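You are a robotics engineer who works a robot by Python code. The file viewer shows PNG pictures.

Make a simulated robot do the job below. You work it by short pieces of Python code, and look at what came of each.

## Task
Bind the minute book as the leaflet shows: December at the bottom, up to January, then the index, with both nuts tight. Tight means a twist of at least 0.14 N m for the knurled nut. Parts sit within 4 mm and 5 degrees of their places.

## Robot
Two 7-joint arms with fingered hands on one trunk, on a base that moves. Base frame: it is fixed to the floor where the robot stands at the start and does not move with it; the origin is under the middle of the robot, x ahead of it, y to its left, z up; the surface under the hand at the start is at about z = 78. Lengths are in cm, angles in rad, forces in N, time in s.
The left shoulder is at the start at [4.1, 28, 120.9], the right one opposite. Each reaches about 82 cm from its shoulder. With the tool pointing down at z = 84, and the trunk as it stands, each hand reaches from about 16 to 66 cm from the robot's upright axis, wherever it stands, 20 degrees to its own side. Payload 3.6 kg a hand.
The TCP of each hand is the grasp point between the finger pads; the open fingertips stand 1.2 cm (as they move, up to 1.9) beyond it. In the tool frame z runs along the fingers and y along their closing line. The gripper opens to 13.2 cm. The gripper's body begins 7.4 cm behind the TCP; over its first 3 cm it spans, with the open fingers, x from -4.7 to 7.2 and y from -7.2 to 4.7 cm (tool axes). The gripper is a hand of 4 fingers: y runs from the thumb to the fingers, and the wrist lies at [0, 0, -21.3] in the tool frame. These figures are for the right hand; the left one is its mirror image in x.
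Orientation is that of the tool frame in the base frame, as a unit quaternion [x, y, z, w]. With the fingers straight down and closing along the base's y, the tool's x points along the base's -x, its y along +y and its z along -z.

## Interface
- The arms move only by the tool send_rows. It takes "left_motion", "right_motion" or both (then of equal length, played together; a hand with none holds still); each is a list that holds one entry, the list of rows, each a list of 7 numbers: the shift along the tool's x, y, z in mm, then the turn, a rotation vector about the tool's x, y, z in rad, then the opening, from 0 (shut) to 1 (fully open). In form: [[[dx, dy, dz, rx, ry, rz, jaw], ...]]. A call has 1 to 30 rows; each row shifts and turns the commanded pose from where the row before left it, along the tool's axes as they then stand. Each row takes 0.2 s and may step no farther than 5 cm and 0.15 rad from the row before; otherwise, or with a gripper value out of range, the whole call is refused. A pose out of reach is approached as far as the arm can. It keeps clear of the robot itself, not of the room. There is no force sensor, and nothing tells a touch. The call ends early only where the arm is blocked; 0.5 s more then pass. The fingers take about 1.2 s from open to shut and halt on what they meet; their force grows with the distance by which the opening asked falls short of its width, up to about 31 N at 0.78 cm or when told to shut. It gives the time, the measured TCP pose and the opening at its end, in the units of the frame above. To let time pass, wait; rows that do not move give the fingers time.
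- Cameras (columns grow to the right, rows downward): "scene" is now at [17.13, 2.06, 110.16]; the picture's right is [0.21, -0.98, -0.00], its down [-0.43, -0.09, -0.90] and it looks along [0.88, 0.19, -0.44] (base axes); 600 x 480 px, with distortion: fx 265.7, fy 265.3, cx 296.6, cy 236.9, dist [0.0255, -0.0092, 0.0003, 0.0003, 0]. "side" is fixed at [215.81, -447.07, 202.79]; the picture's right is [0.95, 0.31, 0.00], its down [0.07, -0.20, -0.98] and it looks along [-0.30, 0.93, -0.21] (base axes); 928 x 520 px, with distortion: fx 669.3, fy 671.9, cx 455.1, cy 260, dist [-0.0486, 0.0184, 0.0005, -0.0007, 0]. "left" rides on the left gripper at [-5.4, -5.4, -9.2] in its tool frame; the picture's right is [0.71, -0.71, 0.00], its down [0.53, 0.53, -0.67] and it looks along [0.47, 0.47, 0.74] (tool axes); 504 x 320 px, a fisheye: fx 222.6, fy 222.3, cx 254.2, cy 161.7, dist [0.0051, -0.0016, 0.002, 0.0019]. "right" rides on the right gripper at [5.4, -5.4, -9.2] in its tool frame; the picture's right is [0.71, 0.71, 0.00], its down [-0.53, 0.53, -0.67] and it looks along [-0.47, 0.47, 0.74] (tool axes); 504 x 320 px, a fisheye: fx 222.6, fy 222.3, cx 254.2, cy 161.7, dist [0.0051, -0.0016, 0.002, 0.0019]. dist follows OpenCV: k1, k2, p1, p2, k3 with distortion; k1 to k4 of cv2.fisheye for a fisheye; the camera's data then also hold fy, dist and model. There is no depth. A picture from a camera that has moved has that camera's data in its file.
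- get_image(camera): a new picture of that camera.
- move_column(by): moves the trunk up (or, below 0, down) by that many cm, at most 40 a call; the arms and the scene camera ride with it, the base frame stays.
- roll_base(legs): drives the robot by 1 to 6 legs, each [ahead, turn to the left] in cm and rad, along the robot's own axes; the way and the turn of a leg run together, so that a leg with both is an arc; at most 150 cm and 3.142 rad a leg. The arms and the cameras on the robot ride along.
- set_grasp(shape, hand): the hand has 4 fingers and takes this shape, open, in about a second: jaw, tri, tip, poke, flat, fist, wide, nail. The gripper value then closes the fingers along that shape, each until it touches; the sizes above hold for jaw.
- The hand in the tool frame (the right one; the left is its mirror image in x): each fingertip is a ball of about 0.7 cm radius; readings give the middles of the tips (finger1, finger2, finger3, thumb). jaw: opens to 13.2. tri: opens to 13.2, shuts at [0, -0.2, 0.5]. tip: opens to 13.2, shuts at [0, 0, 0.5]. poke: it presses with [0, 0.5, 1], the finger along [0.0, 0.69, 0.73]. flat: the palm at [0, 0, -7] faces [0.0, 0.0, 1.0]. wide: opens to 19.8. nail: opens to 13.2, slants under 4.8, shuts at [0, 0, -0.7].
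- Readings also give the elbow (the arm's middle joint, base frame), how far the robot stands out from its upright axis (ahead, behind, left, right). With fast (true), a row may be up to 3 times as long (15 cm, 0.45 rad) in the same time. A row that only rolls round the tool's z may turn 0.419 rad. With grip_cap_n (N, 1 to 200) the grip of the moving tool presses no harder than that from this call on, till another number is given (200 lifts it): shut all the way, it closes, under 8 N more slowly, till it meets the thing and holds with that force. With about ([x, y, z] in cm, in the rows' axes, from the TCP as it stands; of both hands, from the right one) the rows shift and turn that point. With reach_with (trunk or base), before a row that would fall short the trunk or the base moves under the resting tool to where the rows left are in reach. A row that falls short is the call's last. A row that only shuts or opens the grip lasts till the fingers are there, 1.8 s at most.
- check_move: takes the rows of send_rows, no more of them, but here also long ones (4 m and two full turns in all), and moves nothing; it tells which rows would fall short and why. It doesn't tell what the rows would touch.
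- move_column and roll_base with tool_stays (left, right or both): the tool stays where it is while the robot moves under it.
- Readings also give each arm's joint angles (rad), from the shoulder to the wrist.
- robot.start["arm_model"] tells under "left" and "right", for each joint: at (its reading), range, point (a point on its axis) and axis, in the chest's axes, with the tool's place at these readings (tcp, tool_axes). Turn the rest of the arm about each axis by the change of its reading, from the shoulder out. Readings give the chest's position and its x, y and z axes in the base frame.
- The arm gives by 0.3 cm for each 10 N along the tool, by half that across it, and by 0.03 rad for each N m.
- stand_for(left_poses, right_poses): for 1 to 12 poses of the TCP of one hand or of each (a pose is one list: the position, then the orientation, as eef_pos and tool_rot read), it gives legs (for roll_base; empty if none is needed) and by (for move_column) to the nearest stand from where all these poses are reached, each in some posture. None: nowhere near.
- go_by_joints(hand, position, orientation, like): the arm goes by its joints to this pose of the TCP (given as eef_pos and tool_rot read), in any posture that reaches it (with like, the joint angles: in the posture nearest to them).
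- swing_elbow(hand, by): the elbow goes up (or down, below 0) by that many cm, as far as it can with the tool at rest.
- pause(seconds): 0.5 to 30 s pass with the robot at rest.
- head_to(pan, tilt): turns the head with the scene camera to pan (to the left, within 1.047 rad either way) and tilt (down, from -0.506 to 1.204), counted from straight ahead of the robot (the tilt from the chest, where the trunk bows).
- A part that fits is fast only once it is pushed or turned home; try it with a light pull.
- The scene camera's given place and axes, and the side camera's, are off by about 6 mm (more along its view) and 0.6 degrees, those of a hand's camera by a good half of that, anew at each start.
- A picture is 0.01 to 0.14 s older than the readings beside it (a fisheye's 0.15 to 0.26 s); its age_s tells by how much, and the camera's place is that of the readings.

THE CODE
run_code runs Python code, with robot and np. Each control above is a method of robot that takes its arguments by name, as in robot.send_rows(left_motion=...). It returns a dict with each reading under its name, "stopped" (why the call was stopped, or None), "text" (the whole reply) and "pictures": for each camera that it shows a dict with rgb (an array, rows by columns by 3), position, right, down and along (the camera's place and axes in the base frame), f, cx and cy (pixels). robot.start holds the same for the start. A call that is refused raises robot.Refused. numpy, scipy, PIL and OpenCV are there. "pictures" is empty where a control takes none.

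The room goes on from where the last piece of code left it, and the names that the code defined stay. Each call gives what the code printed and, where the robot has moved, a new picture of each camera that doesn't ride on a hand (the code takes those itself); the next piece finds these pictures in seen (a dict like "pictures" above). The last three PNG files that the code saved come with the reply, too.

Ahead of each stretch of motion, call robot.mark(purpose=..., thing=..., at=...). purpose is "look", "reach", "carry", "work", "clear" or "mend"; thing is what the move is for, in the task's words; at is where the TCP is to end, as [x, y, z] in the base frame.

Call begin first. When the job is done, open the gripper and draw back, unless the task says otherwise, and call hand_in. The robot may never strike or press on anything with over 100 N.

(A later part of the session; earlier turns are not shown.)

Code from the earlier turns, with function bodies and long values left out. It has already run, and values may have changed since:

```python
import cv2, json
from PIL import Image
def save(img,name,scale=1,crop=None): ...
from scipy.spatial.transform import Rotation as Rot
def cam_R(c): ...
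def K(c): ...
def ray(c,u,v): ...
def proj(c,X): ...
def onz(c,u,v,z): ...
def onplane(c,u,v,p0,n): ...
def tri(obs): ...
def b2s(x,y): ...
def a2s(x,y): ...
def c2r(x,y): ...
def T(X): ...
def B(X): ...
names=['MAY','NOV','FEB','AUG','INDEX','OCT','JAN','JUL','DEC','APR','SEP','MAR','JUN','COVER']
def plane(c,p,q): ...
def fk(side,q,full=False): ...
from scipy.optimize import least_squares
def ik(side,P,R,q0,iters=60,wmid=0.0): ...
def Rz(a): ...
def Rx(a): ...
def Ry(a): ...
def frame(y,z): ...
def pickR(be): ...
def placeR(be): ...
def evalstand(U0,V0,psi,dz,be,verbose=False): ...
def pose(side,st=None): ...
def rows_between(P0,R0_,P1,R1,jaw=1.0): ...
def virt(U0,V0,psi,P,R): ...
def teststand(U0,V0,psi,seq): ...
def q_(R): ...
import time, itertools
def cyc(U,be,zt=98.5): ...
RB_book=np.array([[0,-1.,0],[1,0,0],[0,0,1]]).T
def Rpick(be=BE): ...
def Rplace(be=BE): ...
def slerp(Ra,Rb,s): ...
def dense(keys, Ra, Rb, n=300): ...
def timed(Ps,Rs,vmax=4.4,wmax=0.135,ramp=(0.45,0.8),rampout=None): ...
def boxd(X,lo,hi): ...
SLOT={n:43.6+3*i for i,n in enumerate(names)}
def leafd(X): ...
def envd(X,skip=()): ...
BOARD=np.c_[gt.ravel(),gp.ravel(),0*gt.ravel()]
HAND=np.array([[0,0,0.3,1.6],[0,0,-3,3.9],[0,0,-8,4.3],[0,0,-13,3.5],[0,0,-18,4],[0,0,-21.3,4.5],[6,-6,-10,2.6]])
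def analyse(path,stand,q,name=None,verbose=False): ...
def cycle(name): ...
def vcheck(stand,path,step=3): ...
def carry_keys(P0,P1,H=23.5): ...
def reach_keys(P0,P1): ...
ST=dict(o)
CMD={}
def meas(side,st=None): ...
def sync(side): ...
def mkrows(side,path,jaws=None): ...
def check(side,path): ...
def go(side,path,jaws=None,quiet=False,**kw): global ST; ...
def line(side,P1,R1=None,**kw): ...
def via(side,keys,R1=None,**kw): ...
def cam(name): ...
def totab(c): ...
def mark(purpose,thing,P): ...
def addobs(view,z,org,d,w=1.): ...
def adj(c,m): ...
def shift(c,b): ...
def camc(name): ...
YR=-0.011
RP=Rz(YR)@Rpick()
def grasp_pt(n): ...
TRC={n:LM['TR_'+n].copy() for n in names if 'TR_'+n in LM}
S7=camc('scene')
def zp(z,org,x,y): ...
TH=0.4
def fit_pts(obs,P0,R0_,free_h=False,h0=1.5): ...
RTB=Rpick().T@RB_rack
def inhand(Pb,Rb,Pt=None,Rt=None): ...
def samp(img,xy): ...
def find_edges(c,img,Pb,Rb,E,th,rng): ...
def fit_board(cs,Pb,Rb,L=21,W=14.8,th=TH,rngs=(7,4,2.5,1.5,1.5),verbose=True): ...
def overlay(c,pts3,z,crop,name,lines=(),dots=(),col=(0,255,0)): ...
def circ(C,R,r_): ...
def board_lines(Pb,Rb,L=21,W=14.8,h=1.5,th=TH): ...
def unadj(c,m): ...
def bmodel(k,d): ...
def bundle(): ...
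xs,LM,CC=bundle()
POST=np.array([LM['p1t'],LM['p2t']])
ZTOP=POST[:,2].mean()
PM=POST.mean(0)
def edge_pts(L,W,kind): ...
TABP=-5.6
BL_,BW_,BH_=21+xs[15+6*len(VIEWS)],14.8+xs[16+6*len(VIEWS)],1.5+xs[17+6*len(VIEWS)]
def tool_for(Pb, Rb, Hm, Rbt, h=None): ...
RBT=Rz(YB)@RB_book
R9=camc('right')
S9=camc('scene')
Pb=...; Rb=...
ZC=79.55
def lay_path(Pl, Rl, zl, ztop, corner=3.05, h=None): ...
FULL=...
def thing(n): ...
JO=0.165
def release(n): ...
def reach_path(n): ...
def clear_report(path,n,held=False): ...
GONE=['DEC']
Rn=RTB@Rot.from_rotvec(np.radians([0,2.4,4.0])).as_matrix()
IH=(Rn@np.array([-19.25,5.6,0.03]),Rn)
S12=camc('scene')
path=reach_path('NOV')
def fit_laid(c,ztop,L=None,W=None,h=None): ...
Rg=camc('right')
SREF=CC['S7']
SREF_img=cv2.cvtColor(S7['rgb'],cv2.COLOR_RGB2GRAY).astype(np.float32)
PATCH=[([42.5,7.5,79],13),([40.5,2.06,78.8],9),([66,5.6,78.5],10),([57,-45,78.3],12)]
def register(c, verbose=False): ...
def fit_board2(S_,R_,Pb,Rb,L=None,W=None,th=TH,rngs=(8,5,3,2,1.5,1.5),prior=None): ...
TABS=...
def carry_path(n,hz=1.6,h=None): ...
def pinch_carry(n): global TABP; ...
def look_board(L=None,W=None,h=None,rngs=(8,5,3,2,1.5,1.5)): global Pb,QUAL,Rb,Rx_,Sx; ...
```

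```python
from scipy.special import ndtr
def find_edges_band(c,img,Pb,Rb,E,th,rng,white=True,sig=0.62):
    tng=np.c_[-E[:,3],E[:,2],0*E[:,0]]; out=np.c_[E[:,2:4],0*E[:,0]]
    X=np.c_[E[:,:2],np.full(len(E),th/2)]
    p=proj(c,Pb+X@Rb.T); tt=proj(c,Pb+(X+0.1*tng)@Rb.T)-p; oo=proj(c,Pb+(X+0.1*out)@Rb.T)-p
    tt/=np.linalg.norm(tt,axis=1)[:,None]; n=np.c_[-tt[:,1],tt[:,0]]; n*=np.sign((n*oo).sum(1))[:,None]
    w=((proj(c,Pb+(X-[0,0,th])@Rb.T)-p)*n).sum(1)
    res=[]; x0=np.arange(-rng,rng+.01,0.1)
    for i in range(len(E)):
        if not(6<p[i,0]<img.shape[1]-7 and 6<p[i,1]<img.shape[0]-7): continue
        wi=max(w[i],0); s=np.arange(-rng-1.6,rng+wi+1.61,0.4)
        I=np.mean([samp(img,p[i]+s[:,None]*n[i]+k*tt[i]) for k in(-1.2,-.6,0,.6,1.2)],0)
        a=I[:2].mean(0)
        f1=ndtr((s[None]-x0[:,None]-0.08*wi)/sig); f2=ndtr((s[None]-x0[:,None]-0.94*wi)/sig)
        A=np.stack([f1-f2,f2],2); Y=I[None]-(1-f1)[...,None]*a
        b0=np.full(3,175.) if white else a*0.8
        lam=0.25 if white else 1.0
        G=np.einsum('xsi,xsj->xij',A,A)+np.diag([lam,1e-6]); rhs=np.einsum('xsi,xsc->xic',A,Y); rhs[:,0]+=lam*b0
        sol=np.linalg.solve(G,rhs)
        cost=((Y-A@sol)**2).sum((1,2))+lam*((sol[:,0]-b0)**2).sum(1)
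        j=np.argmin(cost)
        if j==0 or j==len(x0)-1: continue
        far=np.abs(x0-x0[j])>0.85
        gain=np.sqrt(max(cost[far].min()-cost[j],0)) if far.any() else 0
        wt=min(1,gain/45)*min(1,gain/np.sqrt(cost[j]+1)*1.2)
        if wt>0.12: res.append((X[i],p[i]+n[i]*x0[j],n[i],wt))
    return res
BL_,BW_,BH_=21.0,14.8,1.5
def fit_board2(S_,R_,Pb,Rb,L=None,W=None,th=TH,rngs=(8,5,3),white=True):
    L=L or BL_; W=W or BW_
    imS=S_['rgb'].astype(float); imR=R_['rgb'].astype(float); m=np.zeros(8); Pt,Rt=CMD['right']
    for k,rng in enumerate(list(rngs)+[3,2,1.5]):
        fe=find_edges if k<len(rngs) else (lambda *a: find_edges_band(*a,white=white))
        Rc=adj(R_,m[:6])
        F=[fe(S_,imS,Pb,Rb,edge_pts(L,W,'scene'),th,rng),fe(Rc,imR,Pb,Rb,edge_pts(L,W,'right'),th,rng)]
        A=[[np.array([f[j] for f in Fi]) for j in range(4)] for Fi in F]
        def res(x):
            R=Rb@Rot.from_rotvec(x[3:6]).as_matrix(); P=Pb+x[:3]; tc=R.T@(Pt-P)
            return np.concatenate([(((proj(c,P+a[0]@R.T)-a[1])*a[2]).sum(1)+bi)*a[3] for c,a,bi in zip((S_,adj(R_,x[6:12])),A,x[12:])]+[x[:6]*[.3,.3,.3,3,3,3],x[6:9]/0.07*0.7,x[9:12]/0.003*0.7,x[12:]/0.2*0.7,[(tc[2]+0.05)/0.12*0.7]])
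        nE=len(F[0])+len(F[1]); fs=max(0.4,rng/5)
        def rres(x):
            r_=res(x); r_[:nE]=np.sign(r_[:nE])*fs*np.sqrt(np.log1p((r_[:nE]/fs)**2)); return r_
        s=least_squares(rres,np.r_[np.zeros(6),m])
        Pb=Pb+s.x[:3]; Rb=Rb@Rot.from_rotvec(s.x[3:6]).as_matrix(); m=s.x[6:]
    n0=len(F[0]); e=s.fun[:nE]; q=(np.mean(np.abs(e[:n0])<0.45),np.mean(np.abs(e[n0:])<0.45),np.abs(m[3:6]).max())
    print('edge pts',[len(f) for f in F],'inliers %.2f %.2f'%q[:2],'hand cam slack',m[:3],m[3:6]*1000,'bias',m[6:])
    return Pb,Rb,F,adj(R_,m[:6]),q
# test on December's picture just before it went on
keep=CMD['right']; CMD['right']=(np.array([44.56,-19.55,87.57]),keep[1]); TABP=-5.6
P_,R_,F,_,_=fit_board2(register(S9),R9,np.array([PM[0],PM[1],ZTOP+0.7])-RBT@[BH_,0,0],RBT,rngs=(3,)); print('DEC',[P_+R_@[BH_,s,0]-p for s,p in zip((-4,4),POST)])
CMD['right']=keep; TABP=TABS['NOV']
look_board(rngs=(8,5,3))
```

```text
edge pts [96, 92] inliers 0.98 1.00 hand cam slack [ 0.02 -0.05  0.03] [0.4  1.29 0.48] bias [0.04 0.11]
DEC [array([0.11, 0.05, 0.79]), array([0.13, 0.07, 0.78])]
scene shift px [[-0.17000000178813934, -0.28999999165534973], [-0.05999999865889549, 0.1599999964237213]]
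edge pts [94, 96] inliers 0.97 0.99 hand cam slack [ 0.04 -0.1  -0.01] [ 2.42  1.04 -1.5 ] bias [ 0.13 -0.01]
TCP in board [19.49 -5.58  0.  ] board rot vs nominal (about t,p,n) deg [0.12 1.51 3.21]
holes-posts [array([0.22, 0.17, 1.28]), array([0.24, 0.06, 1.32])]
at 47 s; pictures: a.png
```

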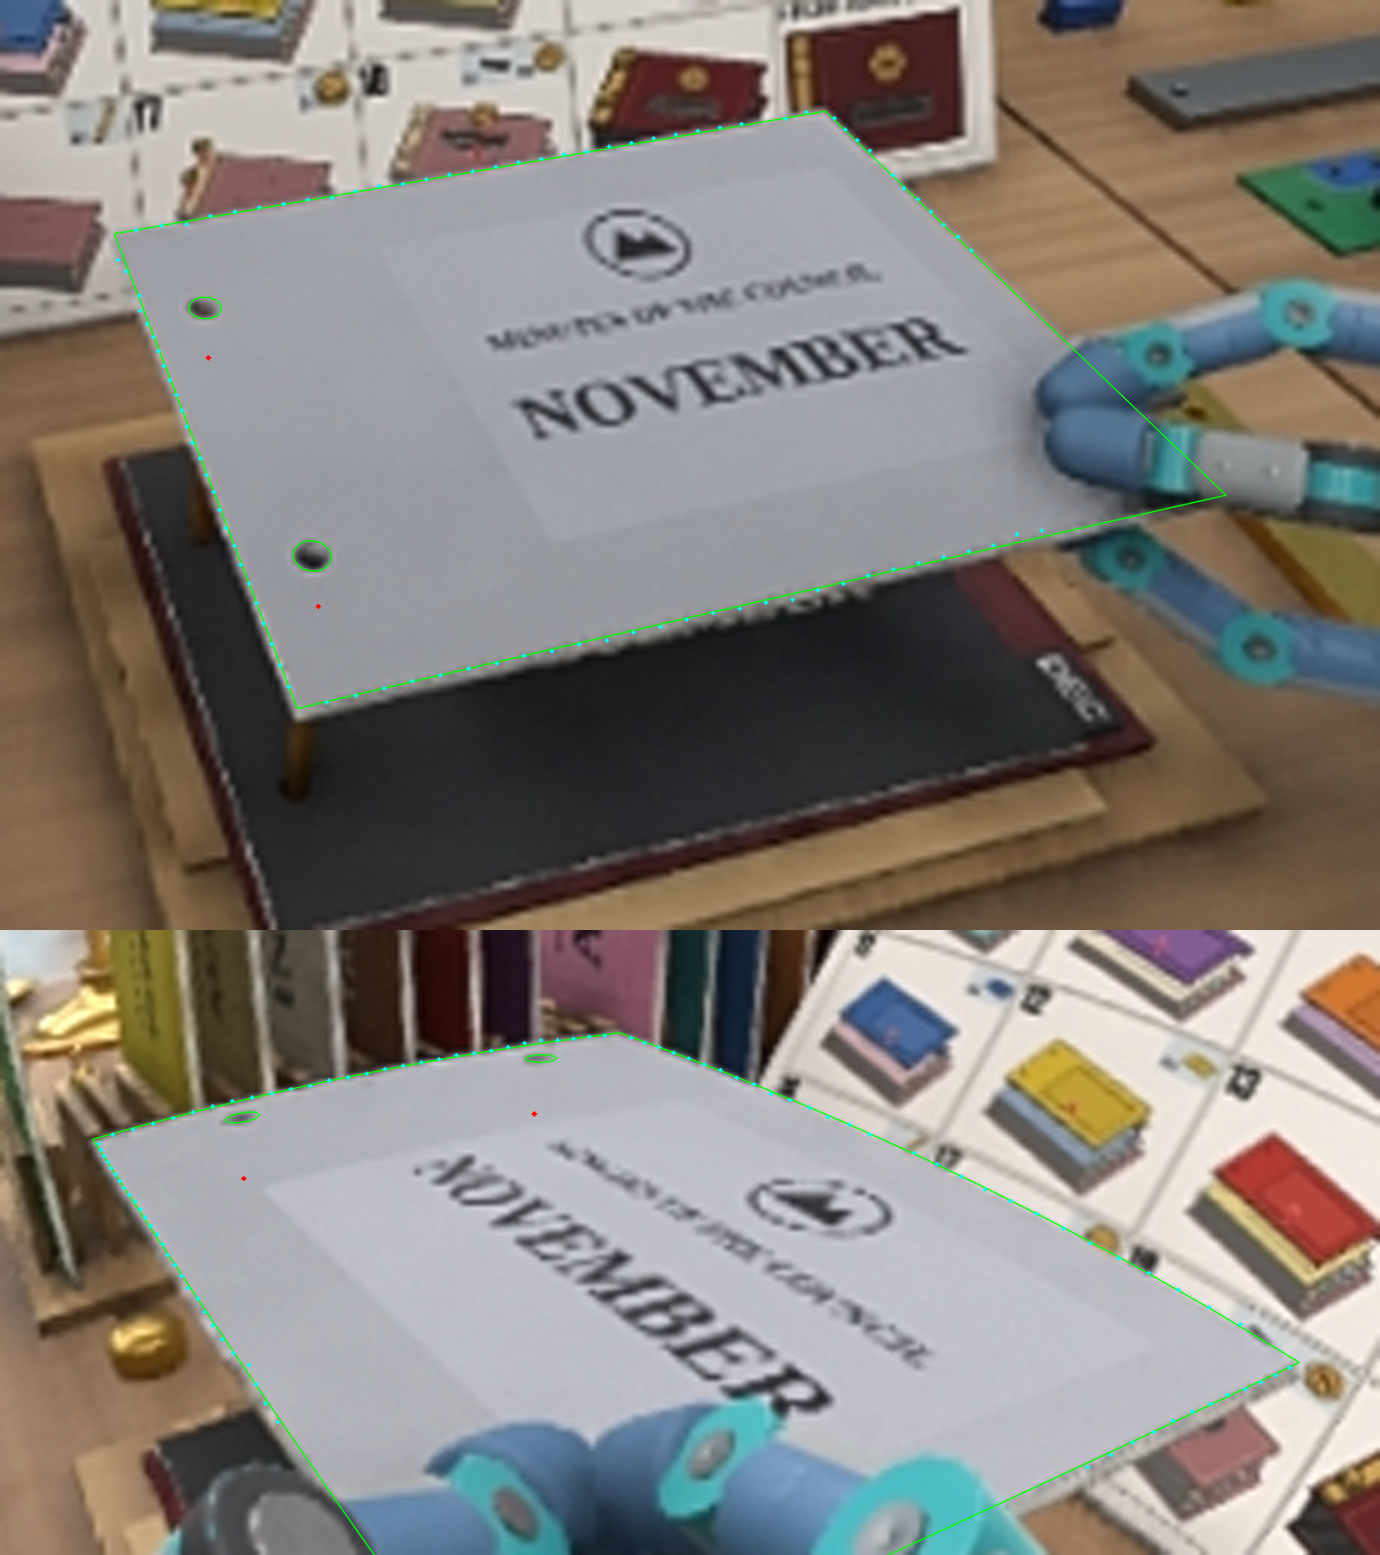

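```python
AIM=PM+[0.03,0,0]
def thread(L=None,W=None,h=None,depth=1.3,white=True):
    global Pb,Rb,ZL
    h=h or BH_
    Hn=Pb+Rb@[h,0,0]; zs=Hn[2]-ZTOP
    P1,R1=tool_for(Pb,Rb,[AIM[0],AIM[1],ZTOP],RBT,h)
    P0,R0_=CMD['right']; big=np.linalg.norm((Hn-AIM)[:2])>0.45
    zz=([max(0.9,zs-0.2)] if big else [])+[0.7,0.3,-0.3,-depth]
    path=[(P1+[0,0,z],R1) for z in zz]
    go('right',path)
    time.sleep(0.3); S_=register(camc('scene')); Rr=camc('right')
    Pb,Rb,F,Rr,q=fit_board2(S_,Rr,np.array([AIM[0],AIM[1],ZTOP-depth])-RBT@[h,0,0],RBT,L,W,rngs=(8,5,3),white=white)
    d=np.array([Pb+Rb@[h,s,0]-p for s,p in zip((-4,4),POST)]); print('threaded holes-posts',d.round(2).tolist())
    a=overlay(S_,[],6,(275,225,505,350),None); b=overlay(Rr,[],5,(135,20,411,100),None); Image.fromarray(np.vstack([a,b])).save('b.png')
    ZL=ZTOP-depth
    return d[:,2].max()<-depth+0.45 and np.abs(d[:,:2]).max()<0.3
def lay(n):
    zt=ZC+0.4*len(GONE); Pl,Rl=CMD['right']
    go('right',lay_path(Pl,Rl,ZL,zt)); GONE.append(n)
    release(n)
    time.sleep(0.2); S_=camc('scene'); save(S_['rgb'],'c.png',5,(275,230,555,400))
if thread(): lay('NOV')
```

```text
t 48.6 rows 4 TCP [ 44.43 -19.7   85.66] err [0.   0.06 0.05] [-2. -4.  1.] w 0.29 q [-0.64  0.04  0.59  1.6   2.06 -1.42  0.36] elbow [ 10. -27. 100.] stopped None
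edge pts [92, 96] inliers 1.00 0.96 hand cam slack [ 0.02 -0.07  0.03] [ 0.67  0.09 -0.67] bias [0.06 0.08]
threaded holes-posts [[0.11, -0.03, -1.29], [0.13, -0.07, -1.24]]
t 50.1 rows 5 TCP [ 44.37 -19.55  82.93] err [-0.06  0.01 -0.07] [0. 3. 1.] w 0.27 q [-0.64  0.04  0.57  1.61  1.95 -1.34  0.3 ] elbow [ 10. -27. 100.] stopped None
t 52.9 rows 5 TCP [ 41.53 -23.63  82.63] err [-0.2   0.14  0.13] [ 5. -0.  2.] w 2.37 q [-0.68  0.09  0.62  1.51  2.02 -1.44  0.23] elbow [  9. -28. 101.] stopped None
at 53 s; pictures: scene, side, b.png, c.png
```

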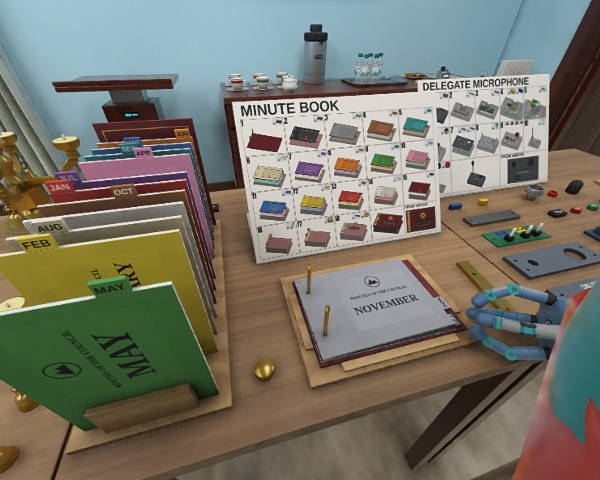

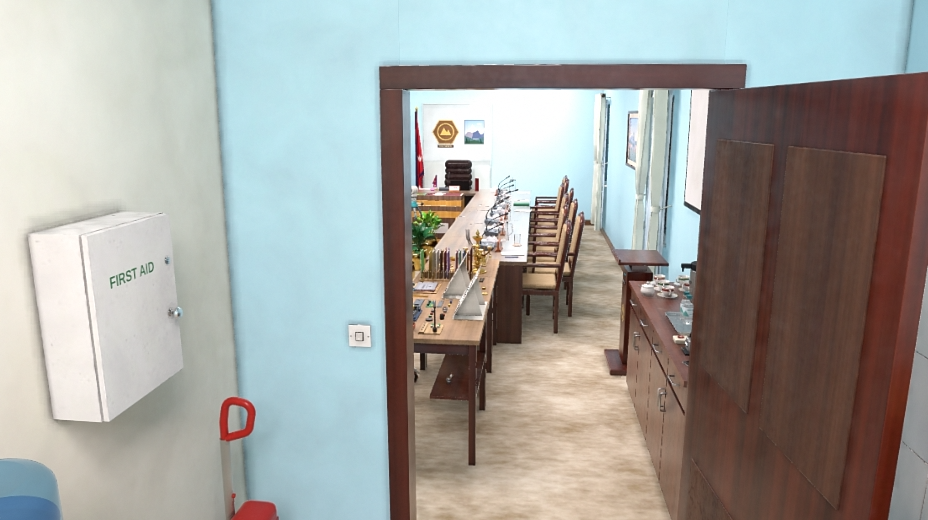

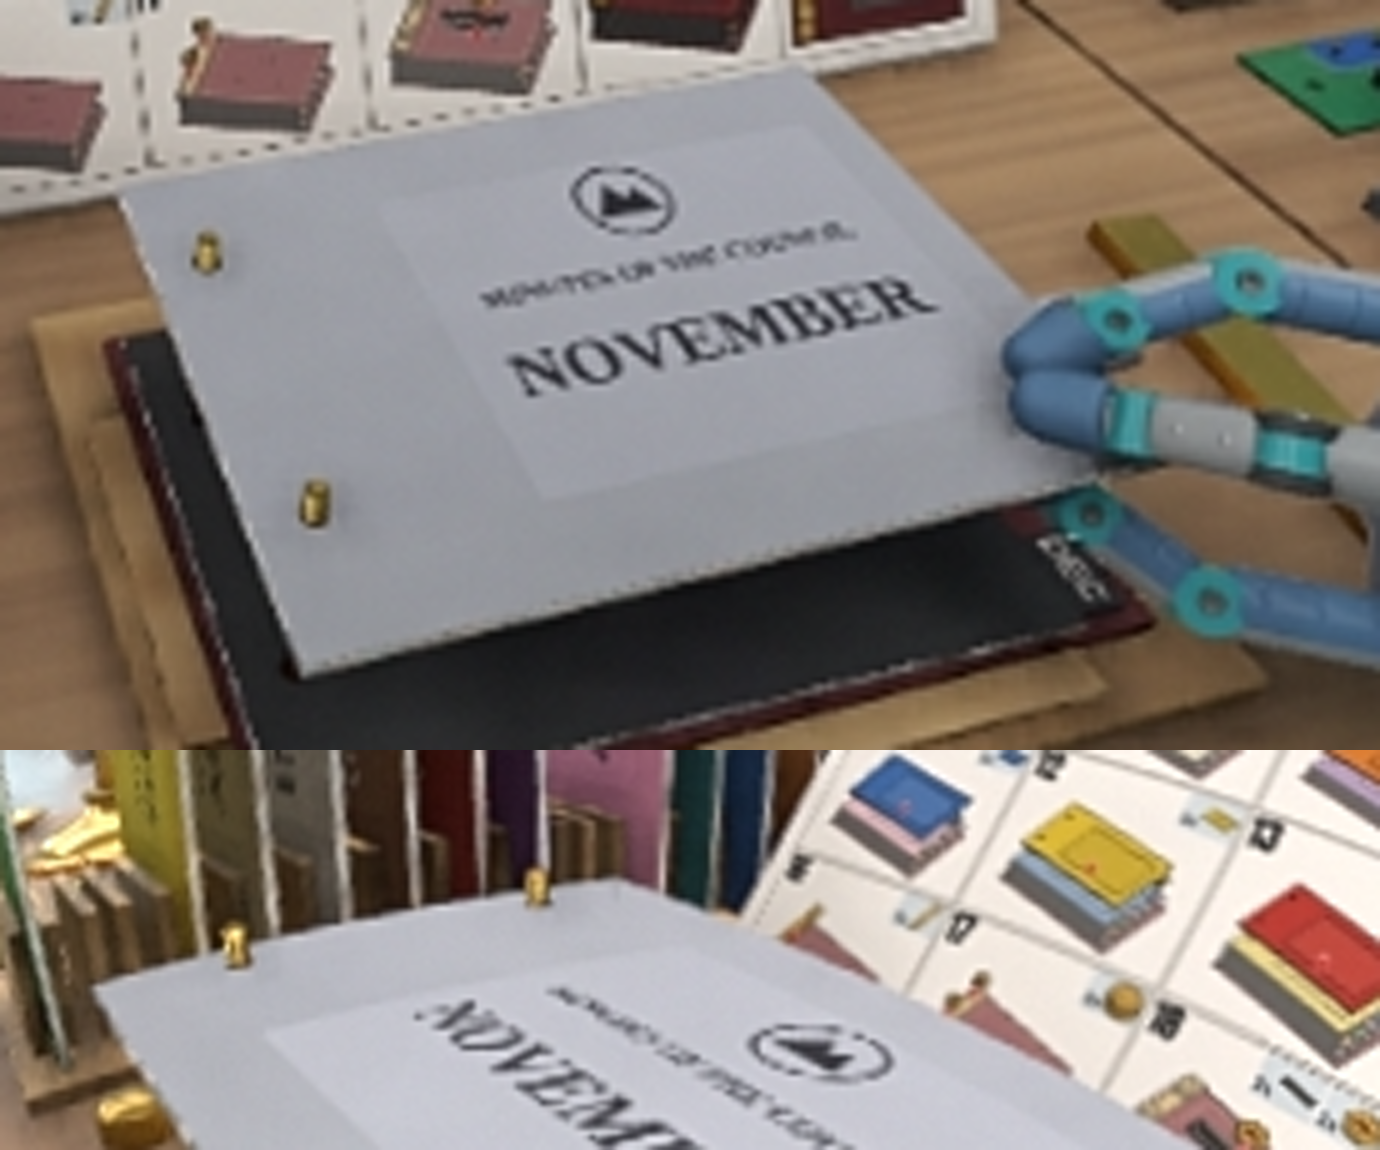

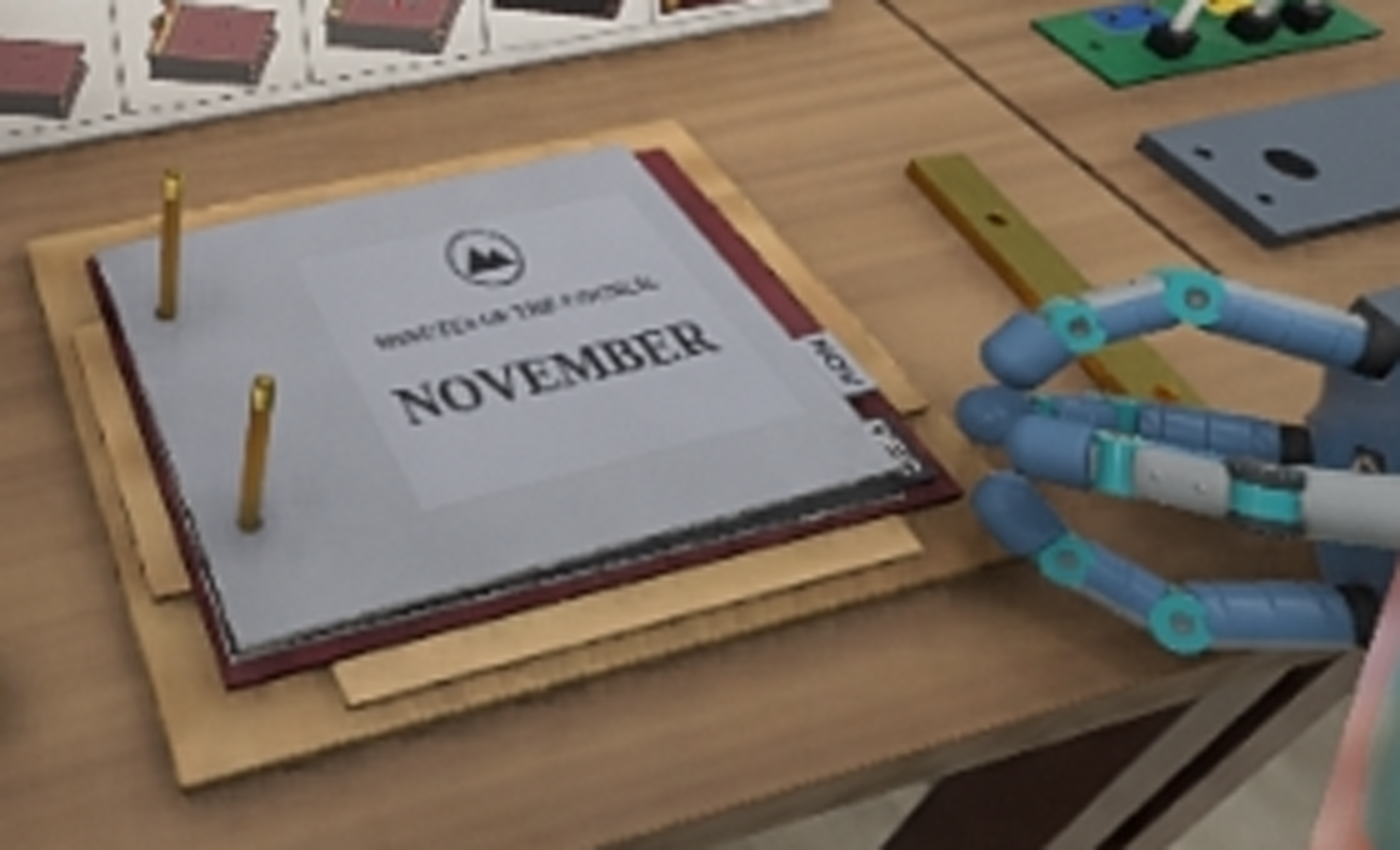

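```python
S_=register(camc('scene'),True); Rr=camc('right')
def rect_lines(z,L=21,W=14.8,h=1.5): return board_lines(np.array([PM[0],PM[1],z-TH/2])-RBT@[h,0,0],RBT,L,W,h)[:1]
overlay(S_,[],9,(370,245,490,360),'a.png',rect_lines(ZC+0.8))
overlay(Rr,[],6,(130,30,400,200),'b.png',rect_lines(ZC+0.8)+rect_lines(ZC+0.4))
print([RBT.T@(LM[k]-PM) for k in('cFL','cFR','cBL','cBR')])
```

```text
scene shift px [[-0.17000000178813934, -0.20999999344348907], [-0.05999999865889549, 0.009999999776482582]]
[array([-1.91, -7.81, -7.45]), array([21.31, -7.95, -7.43]), array([-1.82,  7.83, -7.42]), array([21.48,  7.74, -7.41])]
at 53 s; pictures: a.png, b.png
```

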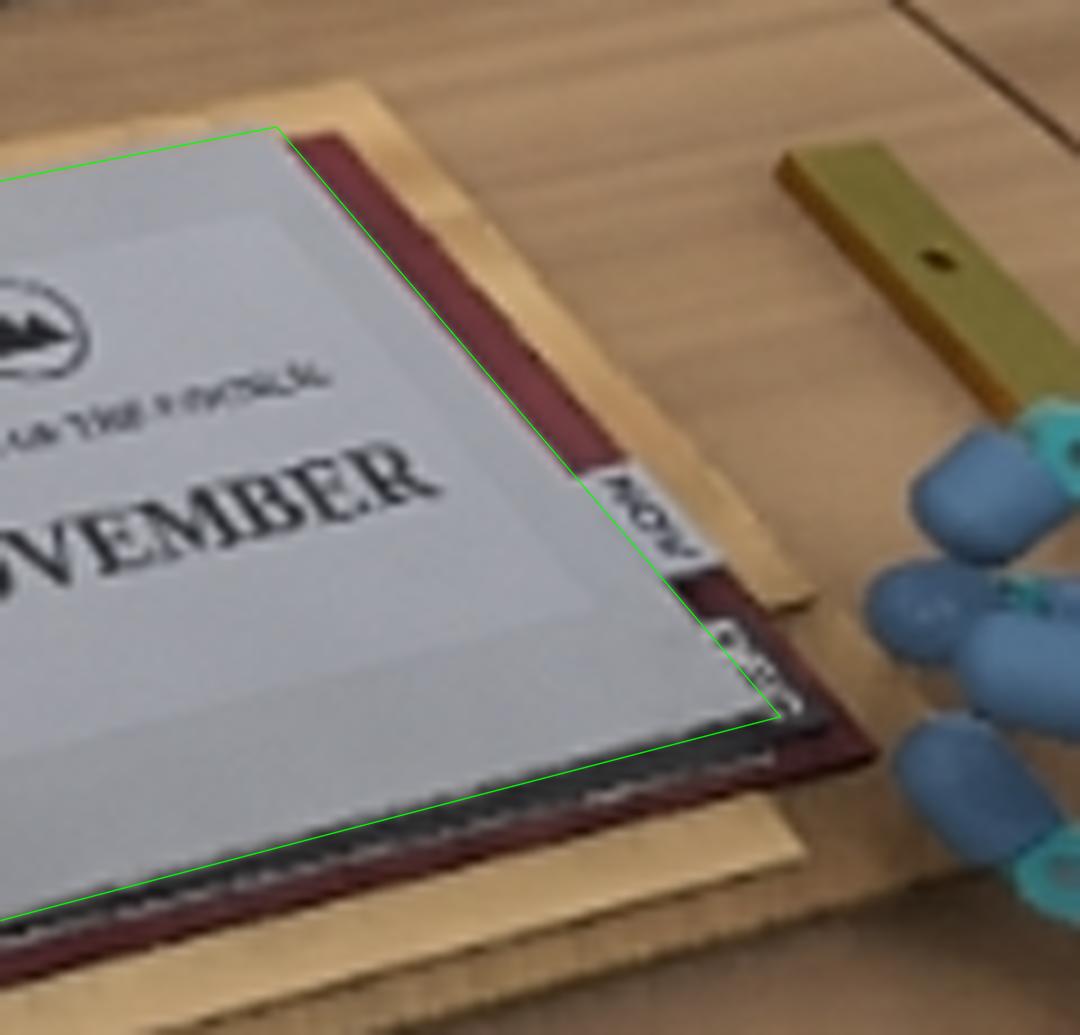

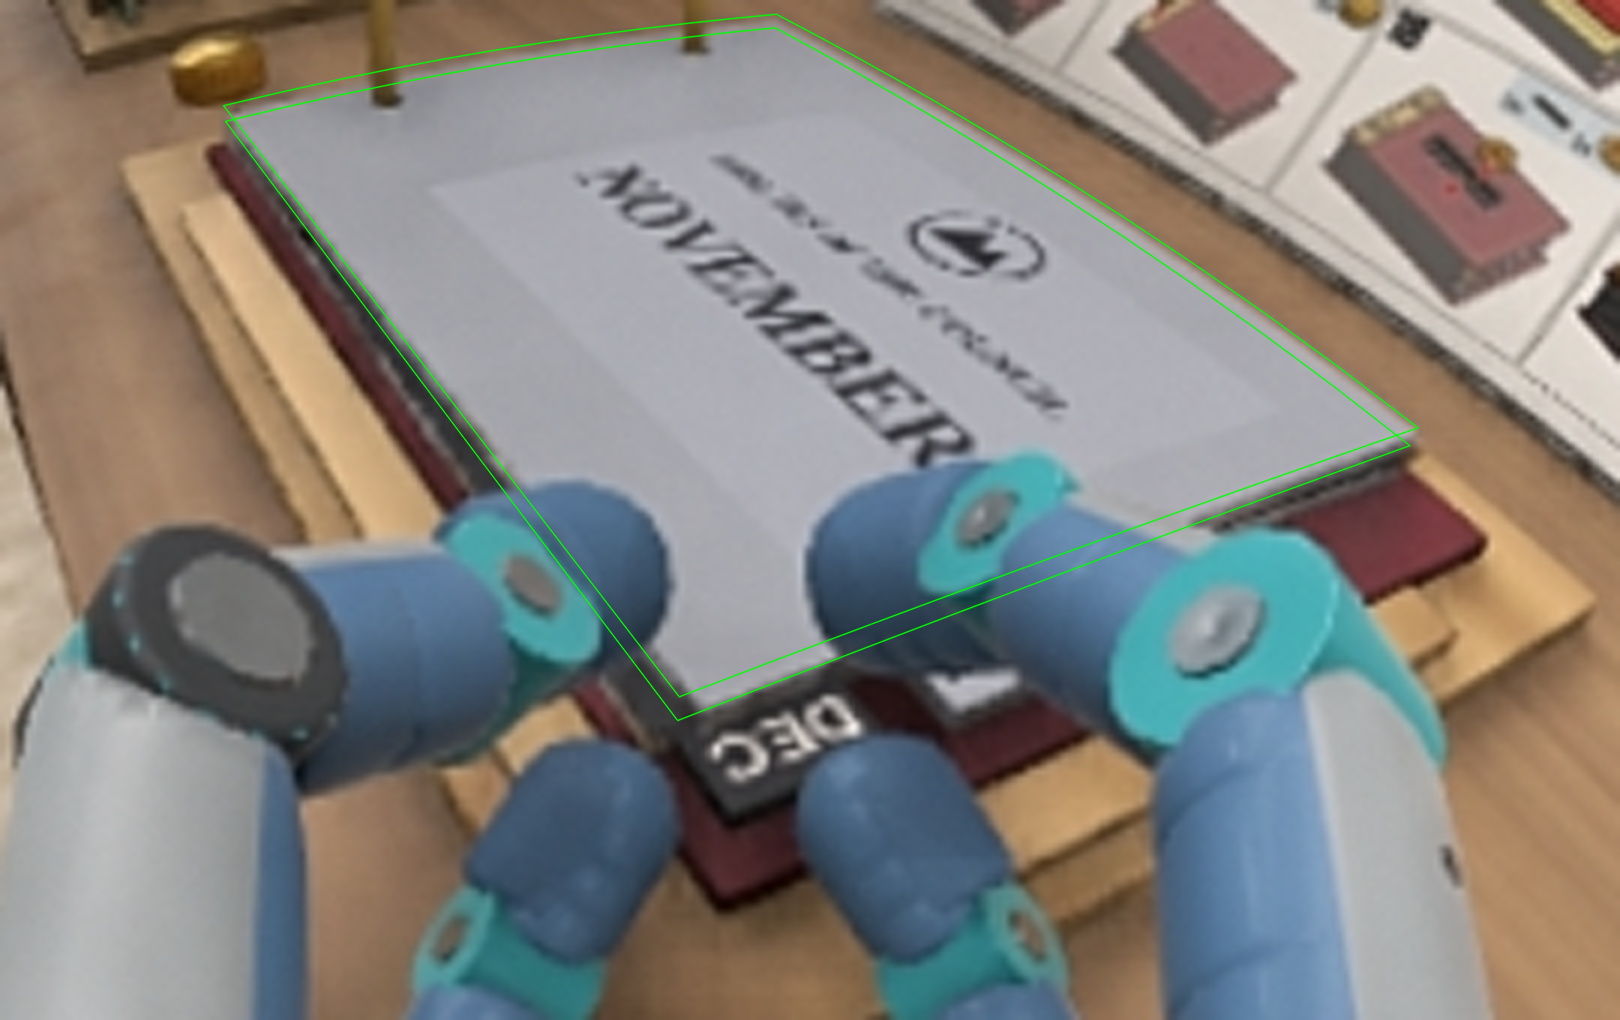

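```python
YB=-0.010; RBT=Rz(YB)@RB_book; AIM=PM+[0.05,-0.01,0]
def grasp_pt(n): return TRC[n]+Rz(YR)@np.array([0,1.8,-1.5])
def setIH(tcp,rot):
    global IH
    Rn=RTB@Rot.from_rotvec(np.radians(rot)).as_matrix(); IH=(Rn@-np.array(tcp,float),Rn)
setIH([19.55,-5.7,0],[0,1.8,3.6])
def release(n):
    P,R=CMD['right']; a=np.array([0.05,1,0]); k=1.0 if TABS[n] is not None and TABS[n]<-3 else 0.85
    mark('clear',thing(n),P-5*k*a)
    go('right',[(P,R),(P-1.0*a,R),(P-2.2*k*a-[0,0,0.4],R),(P-3.6*k*a-[0,0,0.65],R),(P-5*k*a-[0,0,0.5],R)],jaws=JO)
def reach(n):
    path=reach_path(n); msg=check('right',path[1::2]+[path[-1]]); print(len(path),msg,clear_report(path[:-4],n))
    assert msg.startswith('every row'),msg
    mark('reach',thing(n),grasp_pt(n)); go('right',path)
    time.sleep(0.2); Rg=camc('right'); save(Rg['rgb'],'c.png',2.5,(60,0,460,280))
reach('OCT')
```

```text
22 every row is in reach {'h_table': 3.0, 'h_rack': 2.1}
t 57.9 rows 22 TCP [57.12 15.27 98.54] err [-0.1   0.27  0.01] [ 3.  1. -1.] w 2.37 q [ 0.62  0.59 -0.55  1.94  1.   -1.52  0.64] elbow [ 50. -21. 106.] stopped None
at 58 s; pictures: scene, side, c.png
```

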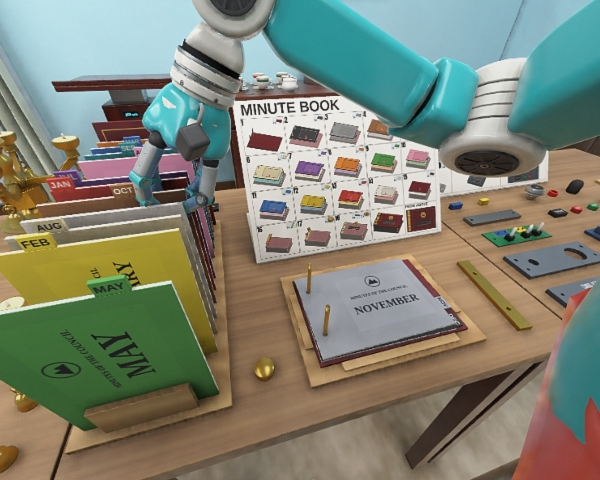

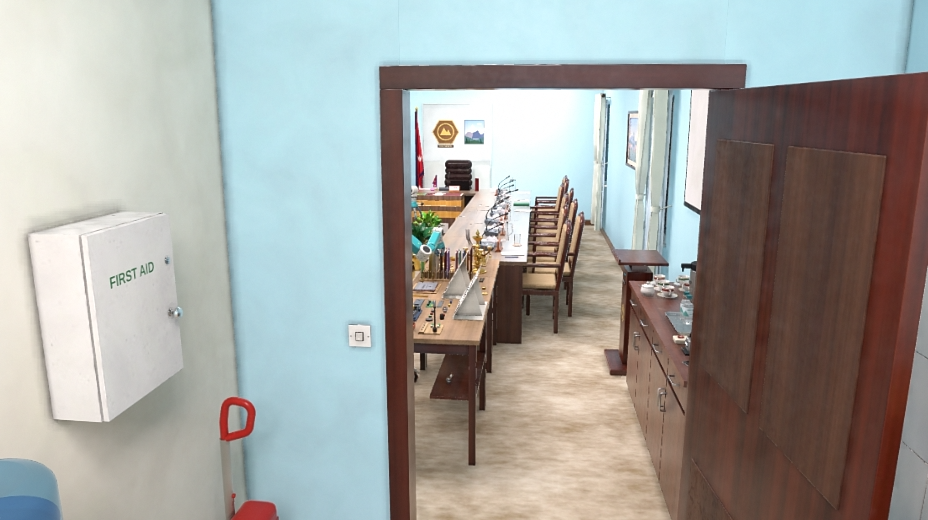

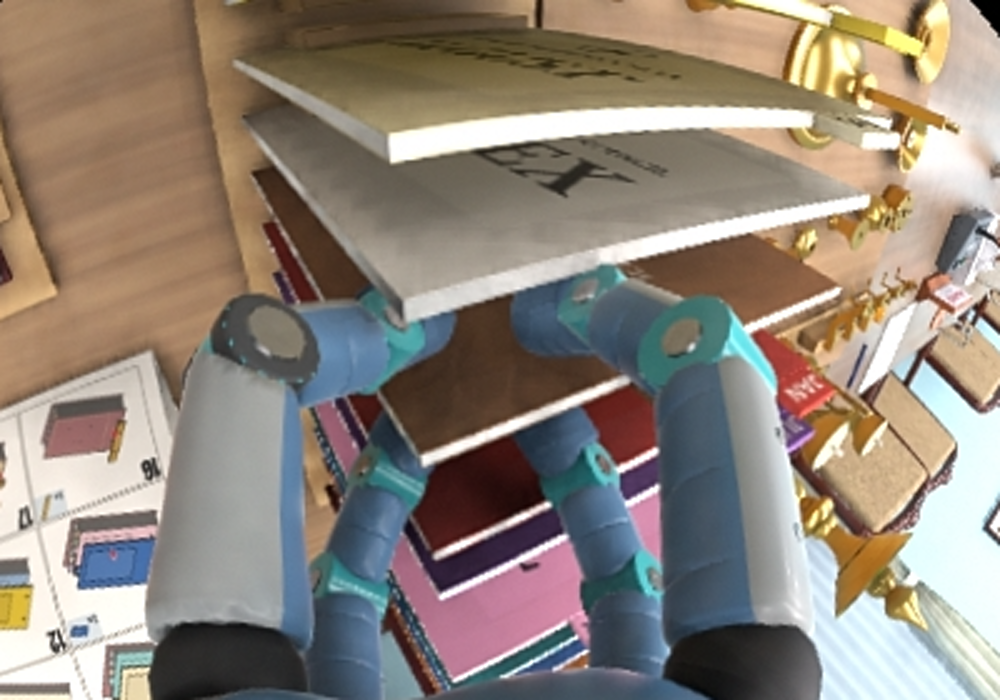

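```python
def look_board(L=None,W=None,h=None,rngs=(8,5,3),white=True):
    global Pb,Rb,Sx,Rx_,QUAL
    h=h or BH_
    time.sleep(0.3)
    Sx=register(camc('scene')); Rr=camc('right'); Pt,Rt=CMD['right']
    Pb,Rb,F,Rx_,QUAL=fit_board2(Sx,Rr,Pt+Rt@IH[0],Rt@IH[1],L,W,rngs=rngs,white=white); inhand(Pb,Rb,Pt,Rt)
    d=np.array([Pb+Rb@[h,s,0]-p for s,p in zip((-4,4),POST)]); print('holes-posts',d.round(2).tolist())
    a=overlay(Sx,POST,5,(275,205,505,345),None,board_lines(Pb,Rb,L or BL_,W or BW_,h),[f[1] for f in F[0]])
    b=overlay(Rx_,POST,4,(125,25,412,140),None,board_lines(Pb,Rb,L or BL_,W or BW_,h),[f[1] for f in F[1]])
    Image.fromarray(np.vstack([a[:,:1148],b[:,:1148]])).save('a.png')
    return QUAL[0]>0.88 and QUAL[1]>0.85 and QUAL[2]<0.007 and d[:,2].min()>0.5 and np.abs(d[:,:2]).max()<1.5
pinch_carry('OCT')
if look_board():
    if thread(): lay('OCT')
```

```text
26 every row is in reach {'h_rack': -0.9, 'b_table': 1.5, 'b_posts': 1.3, 'b_rack': 2.1}
width 0.84
t 65.1 rows 26 TCP [ 44.09 -19.52  88.35] err [-0.12  0.27 -0.15] [1. 1. 0.] w 0.83 q [-0.7   0.04  0.57  1.73  2.08 -1.36  0.42] elbow [  9. -27. 101.] stopped None
edge pts [97, 93] inliers 0.98 0.85 hand cam slack [ 0.07 -0.09 -0.01] [1.81 2.36 0.38] bias [-0.    0.03]
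TCP in board [19.83 -5.48 -0.05] board rot vs nominal (about t,p,n) deg [-0.2   2.41  5.2 ]
holes-posts [[-0.74, 0.33, 1.83], [-0.72, 0.53, 1.82]]
at 65 s; pictures: scene, side, a.png
```

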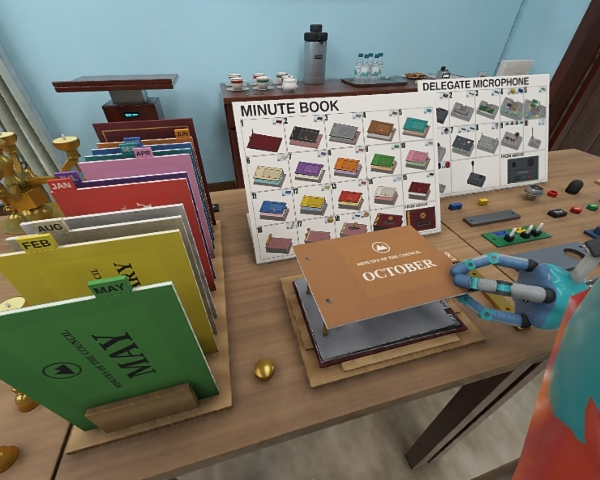

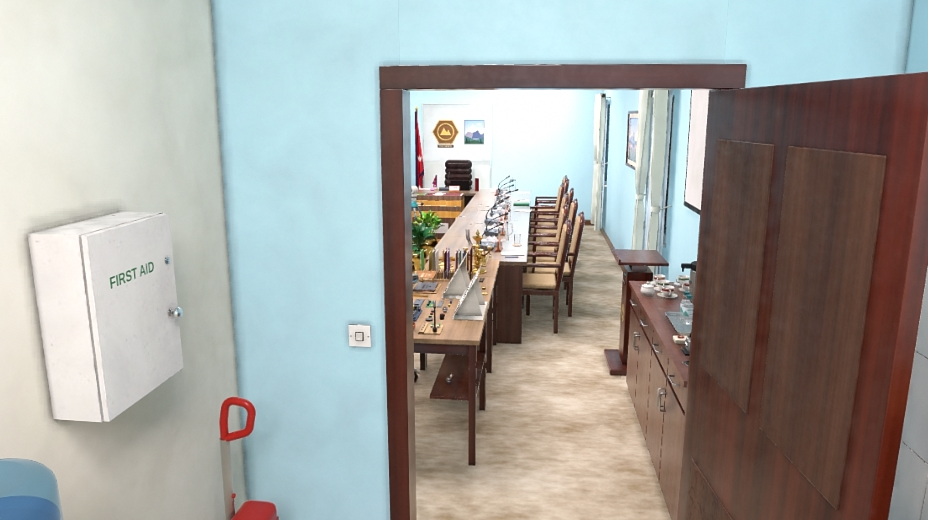

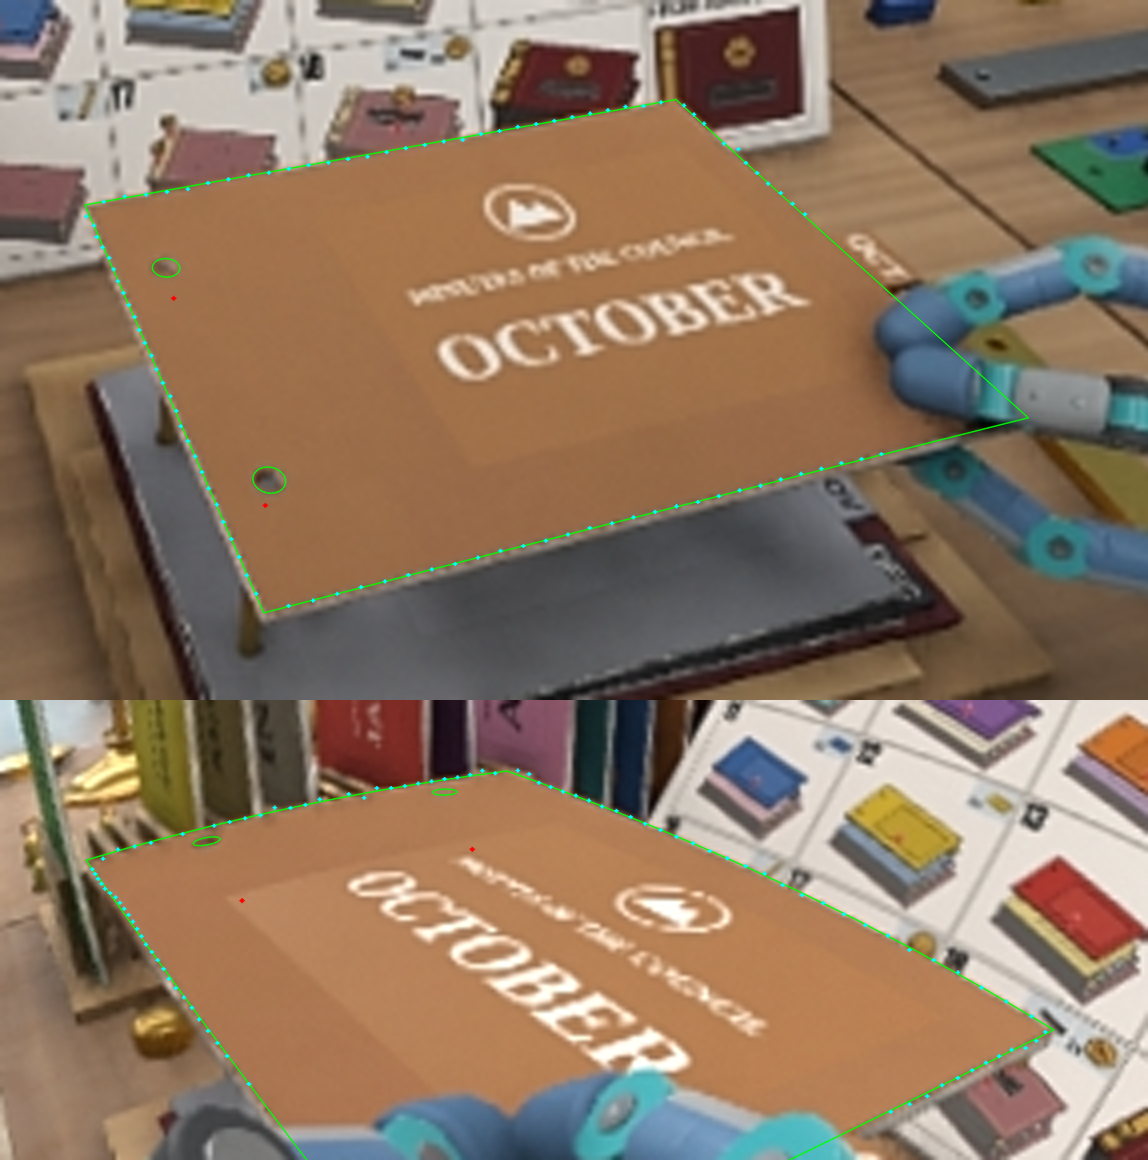

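```python
ERRS=[]
_go=go
def go(side,path,jaws=None,quiet=False,**kw):
    o=_go(side,path,jaws,quiet,**kw); P,R=meas(side)
    ERRS.append((side,P-CMD[side][0],Rot.from_matrix(R@CMD[side][1].T).as_rotvec())); return o
def resync(side,n=4):
    E=[e for e in ERRS if e[0]==side][-n:]
    if not E: return
    dp=np.mean([e[1] for e in E],0); dr=np.mean([e[2] for e in E],0)
    CMD[side]=(CMD[side][0]+dp,Rot.from_rotvec(dr*0.7).as_matrix()@CMD[side][1]); ERRS[:]=[e for e in ERRS if e[0]!=side]
    print('resync',dp,dr*1000)
assert thread()
lay('OCT'); resync('right')
import shutil; shutil.copy('c.png','a.png')
reach('SEP')
```

```text
t 66.6 rows 5 TCP [ 44.5  -19.99  85.58] err [0.02 0.09 0.02] [ 5. -4.  0.] w 0.84 q [-0.65  0.04  0.57  1.61  2.08 -1.37  0.34] elbow [ 10. -27. 101.] stopped None
edge pts [98, 94] inliers 1.00 0.94 hand cam slack [ 0.03 -0.03 -0.  ] [ 1.27  1.38 -0.04] bias [ 0.06 -0.01]
threaded holes-posts [[0.16, -0.1, -0.86], [0.18, -0.15, -0.76]]
Traceback (most recent call last):
  File "code39", line 13, in <module>
    assert thread()
           ~~~~~~^^
AssertionError
at 67 s; pictures: scene, side, b.png
```

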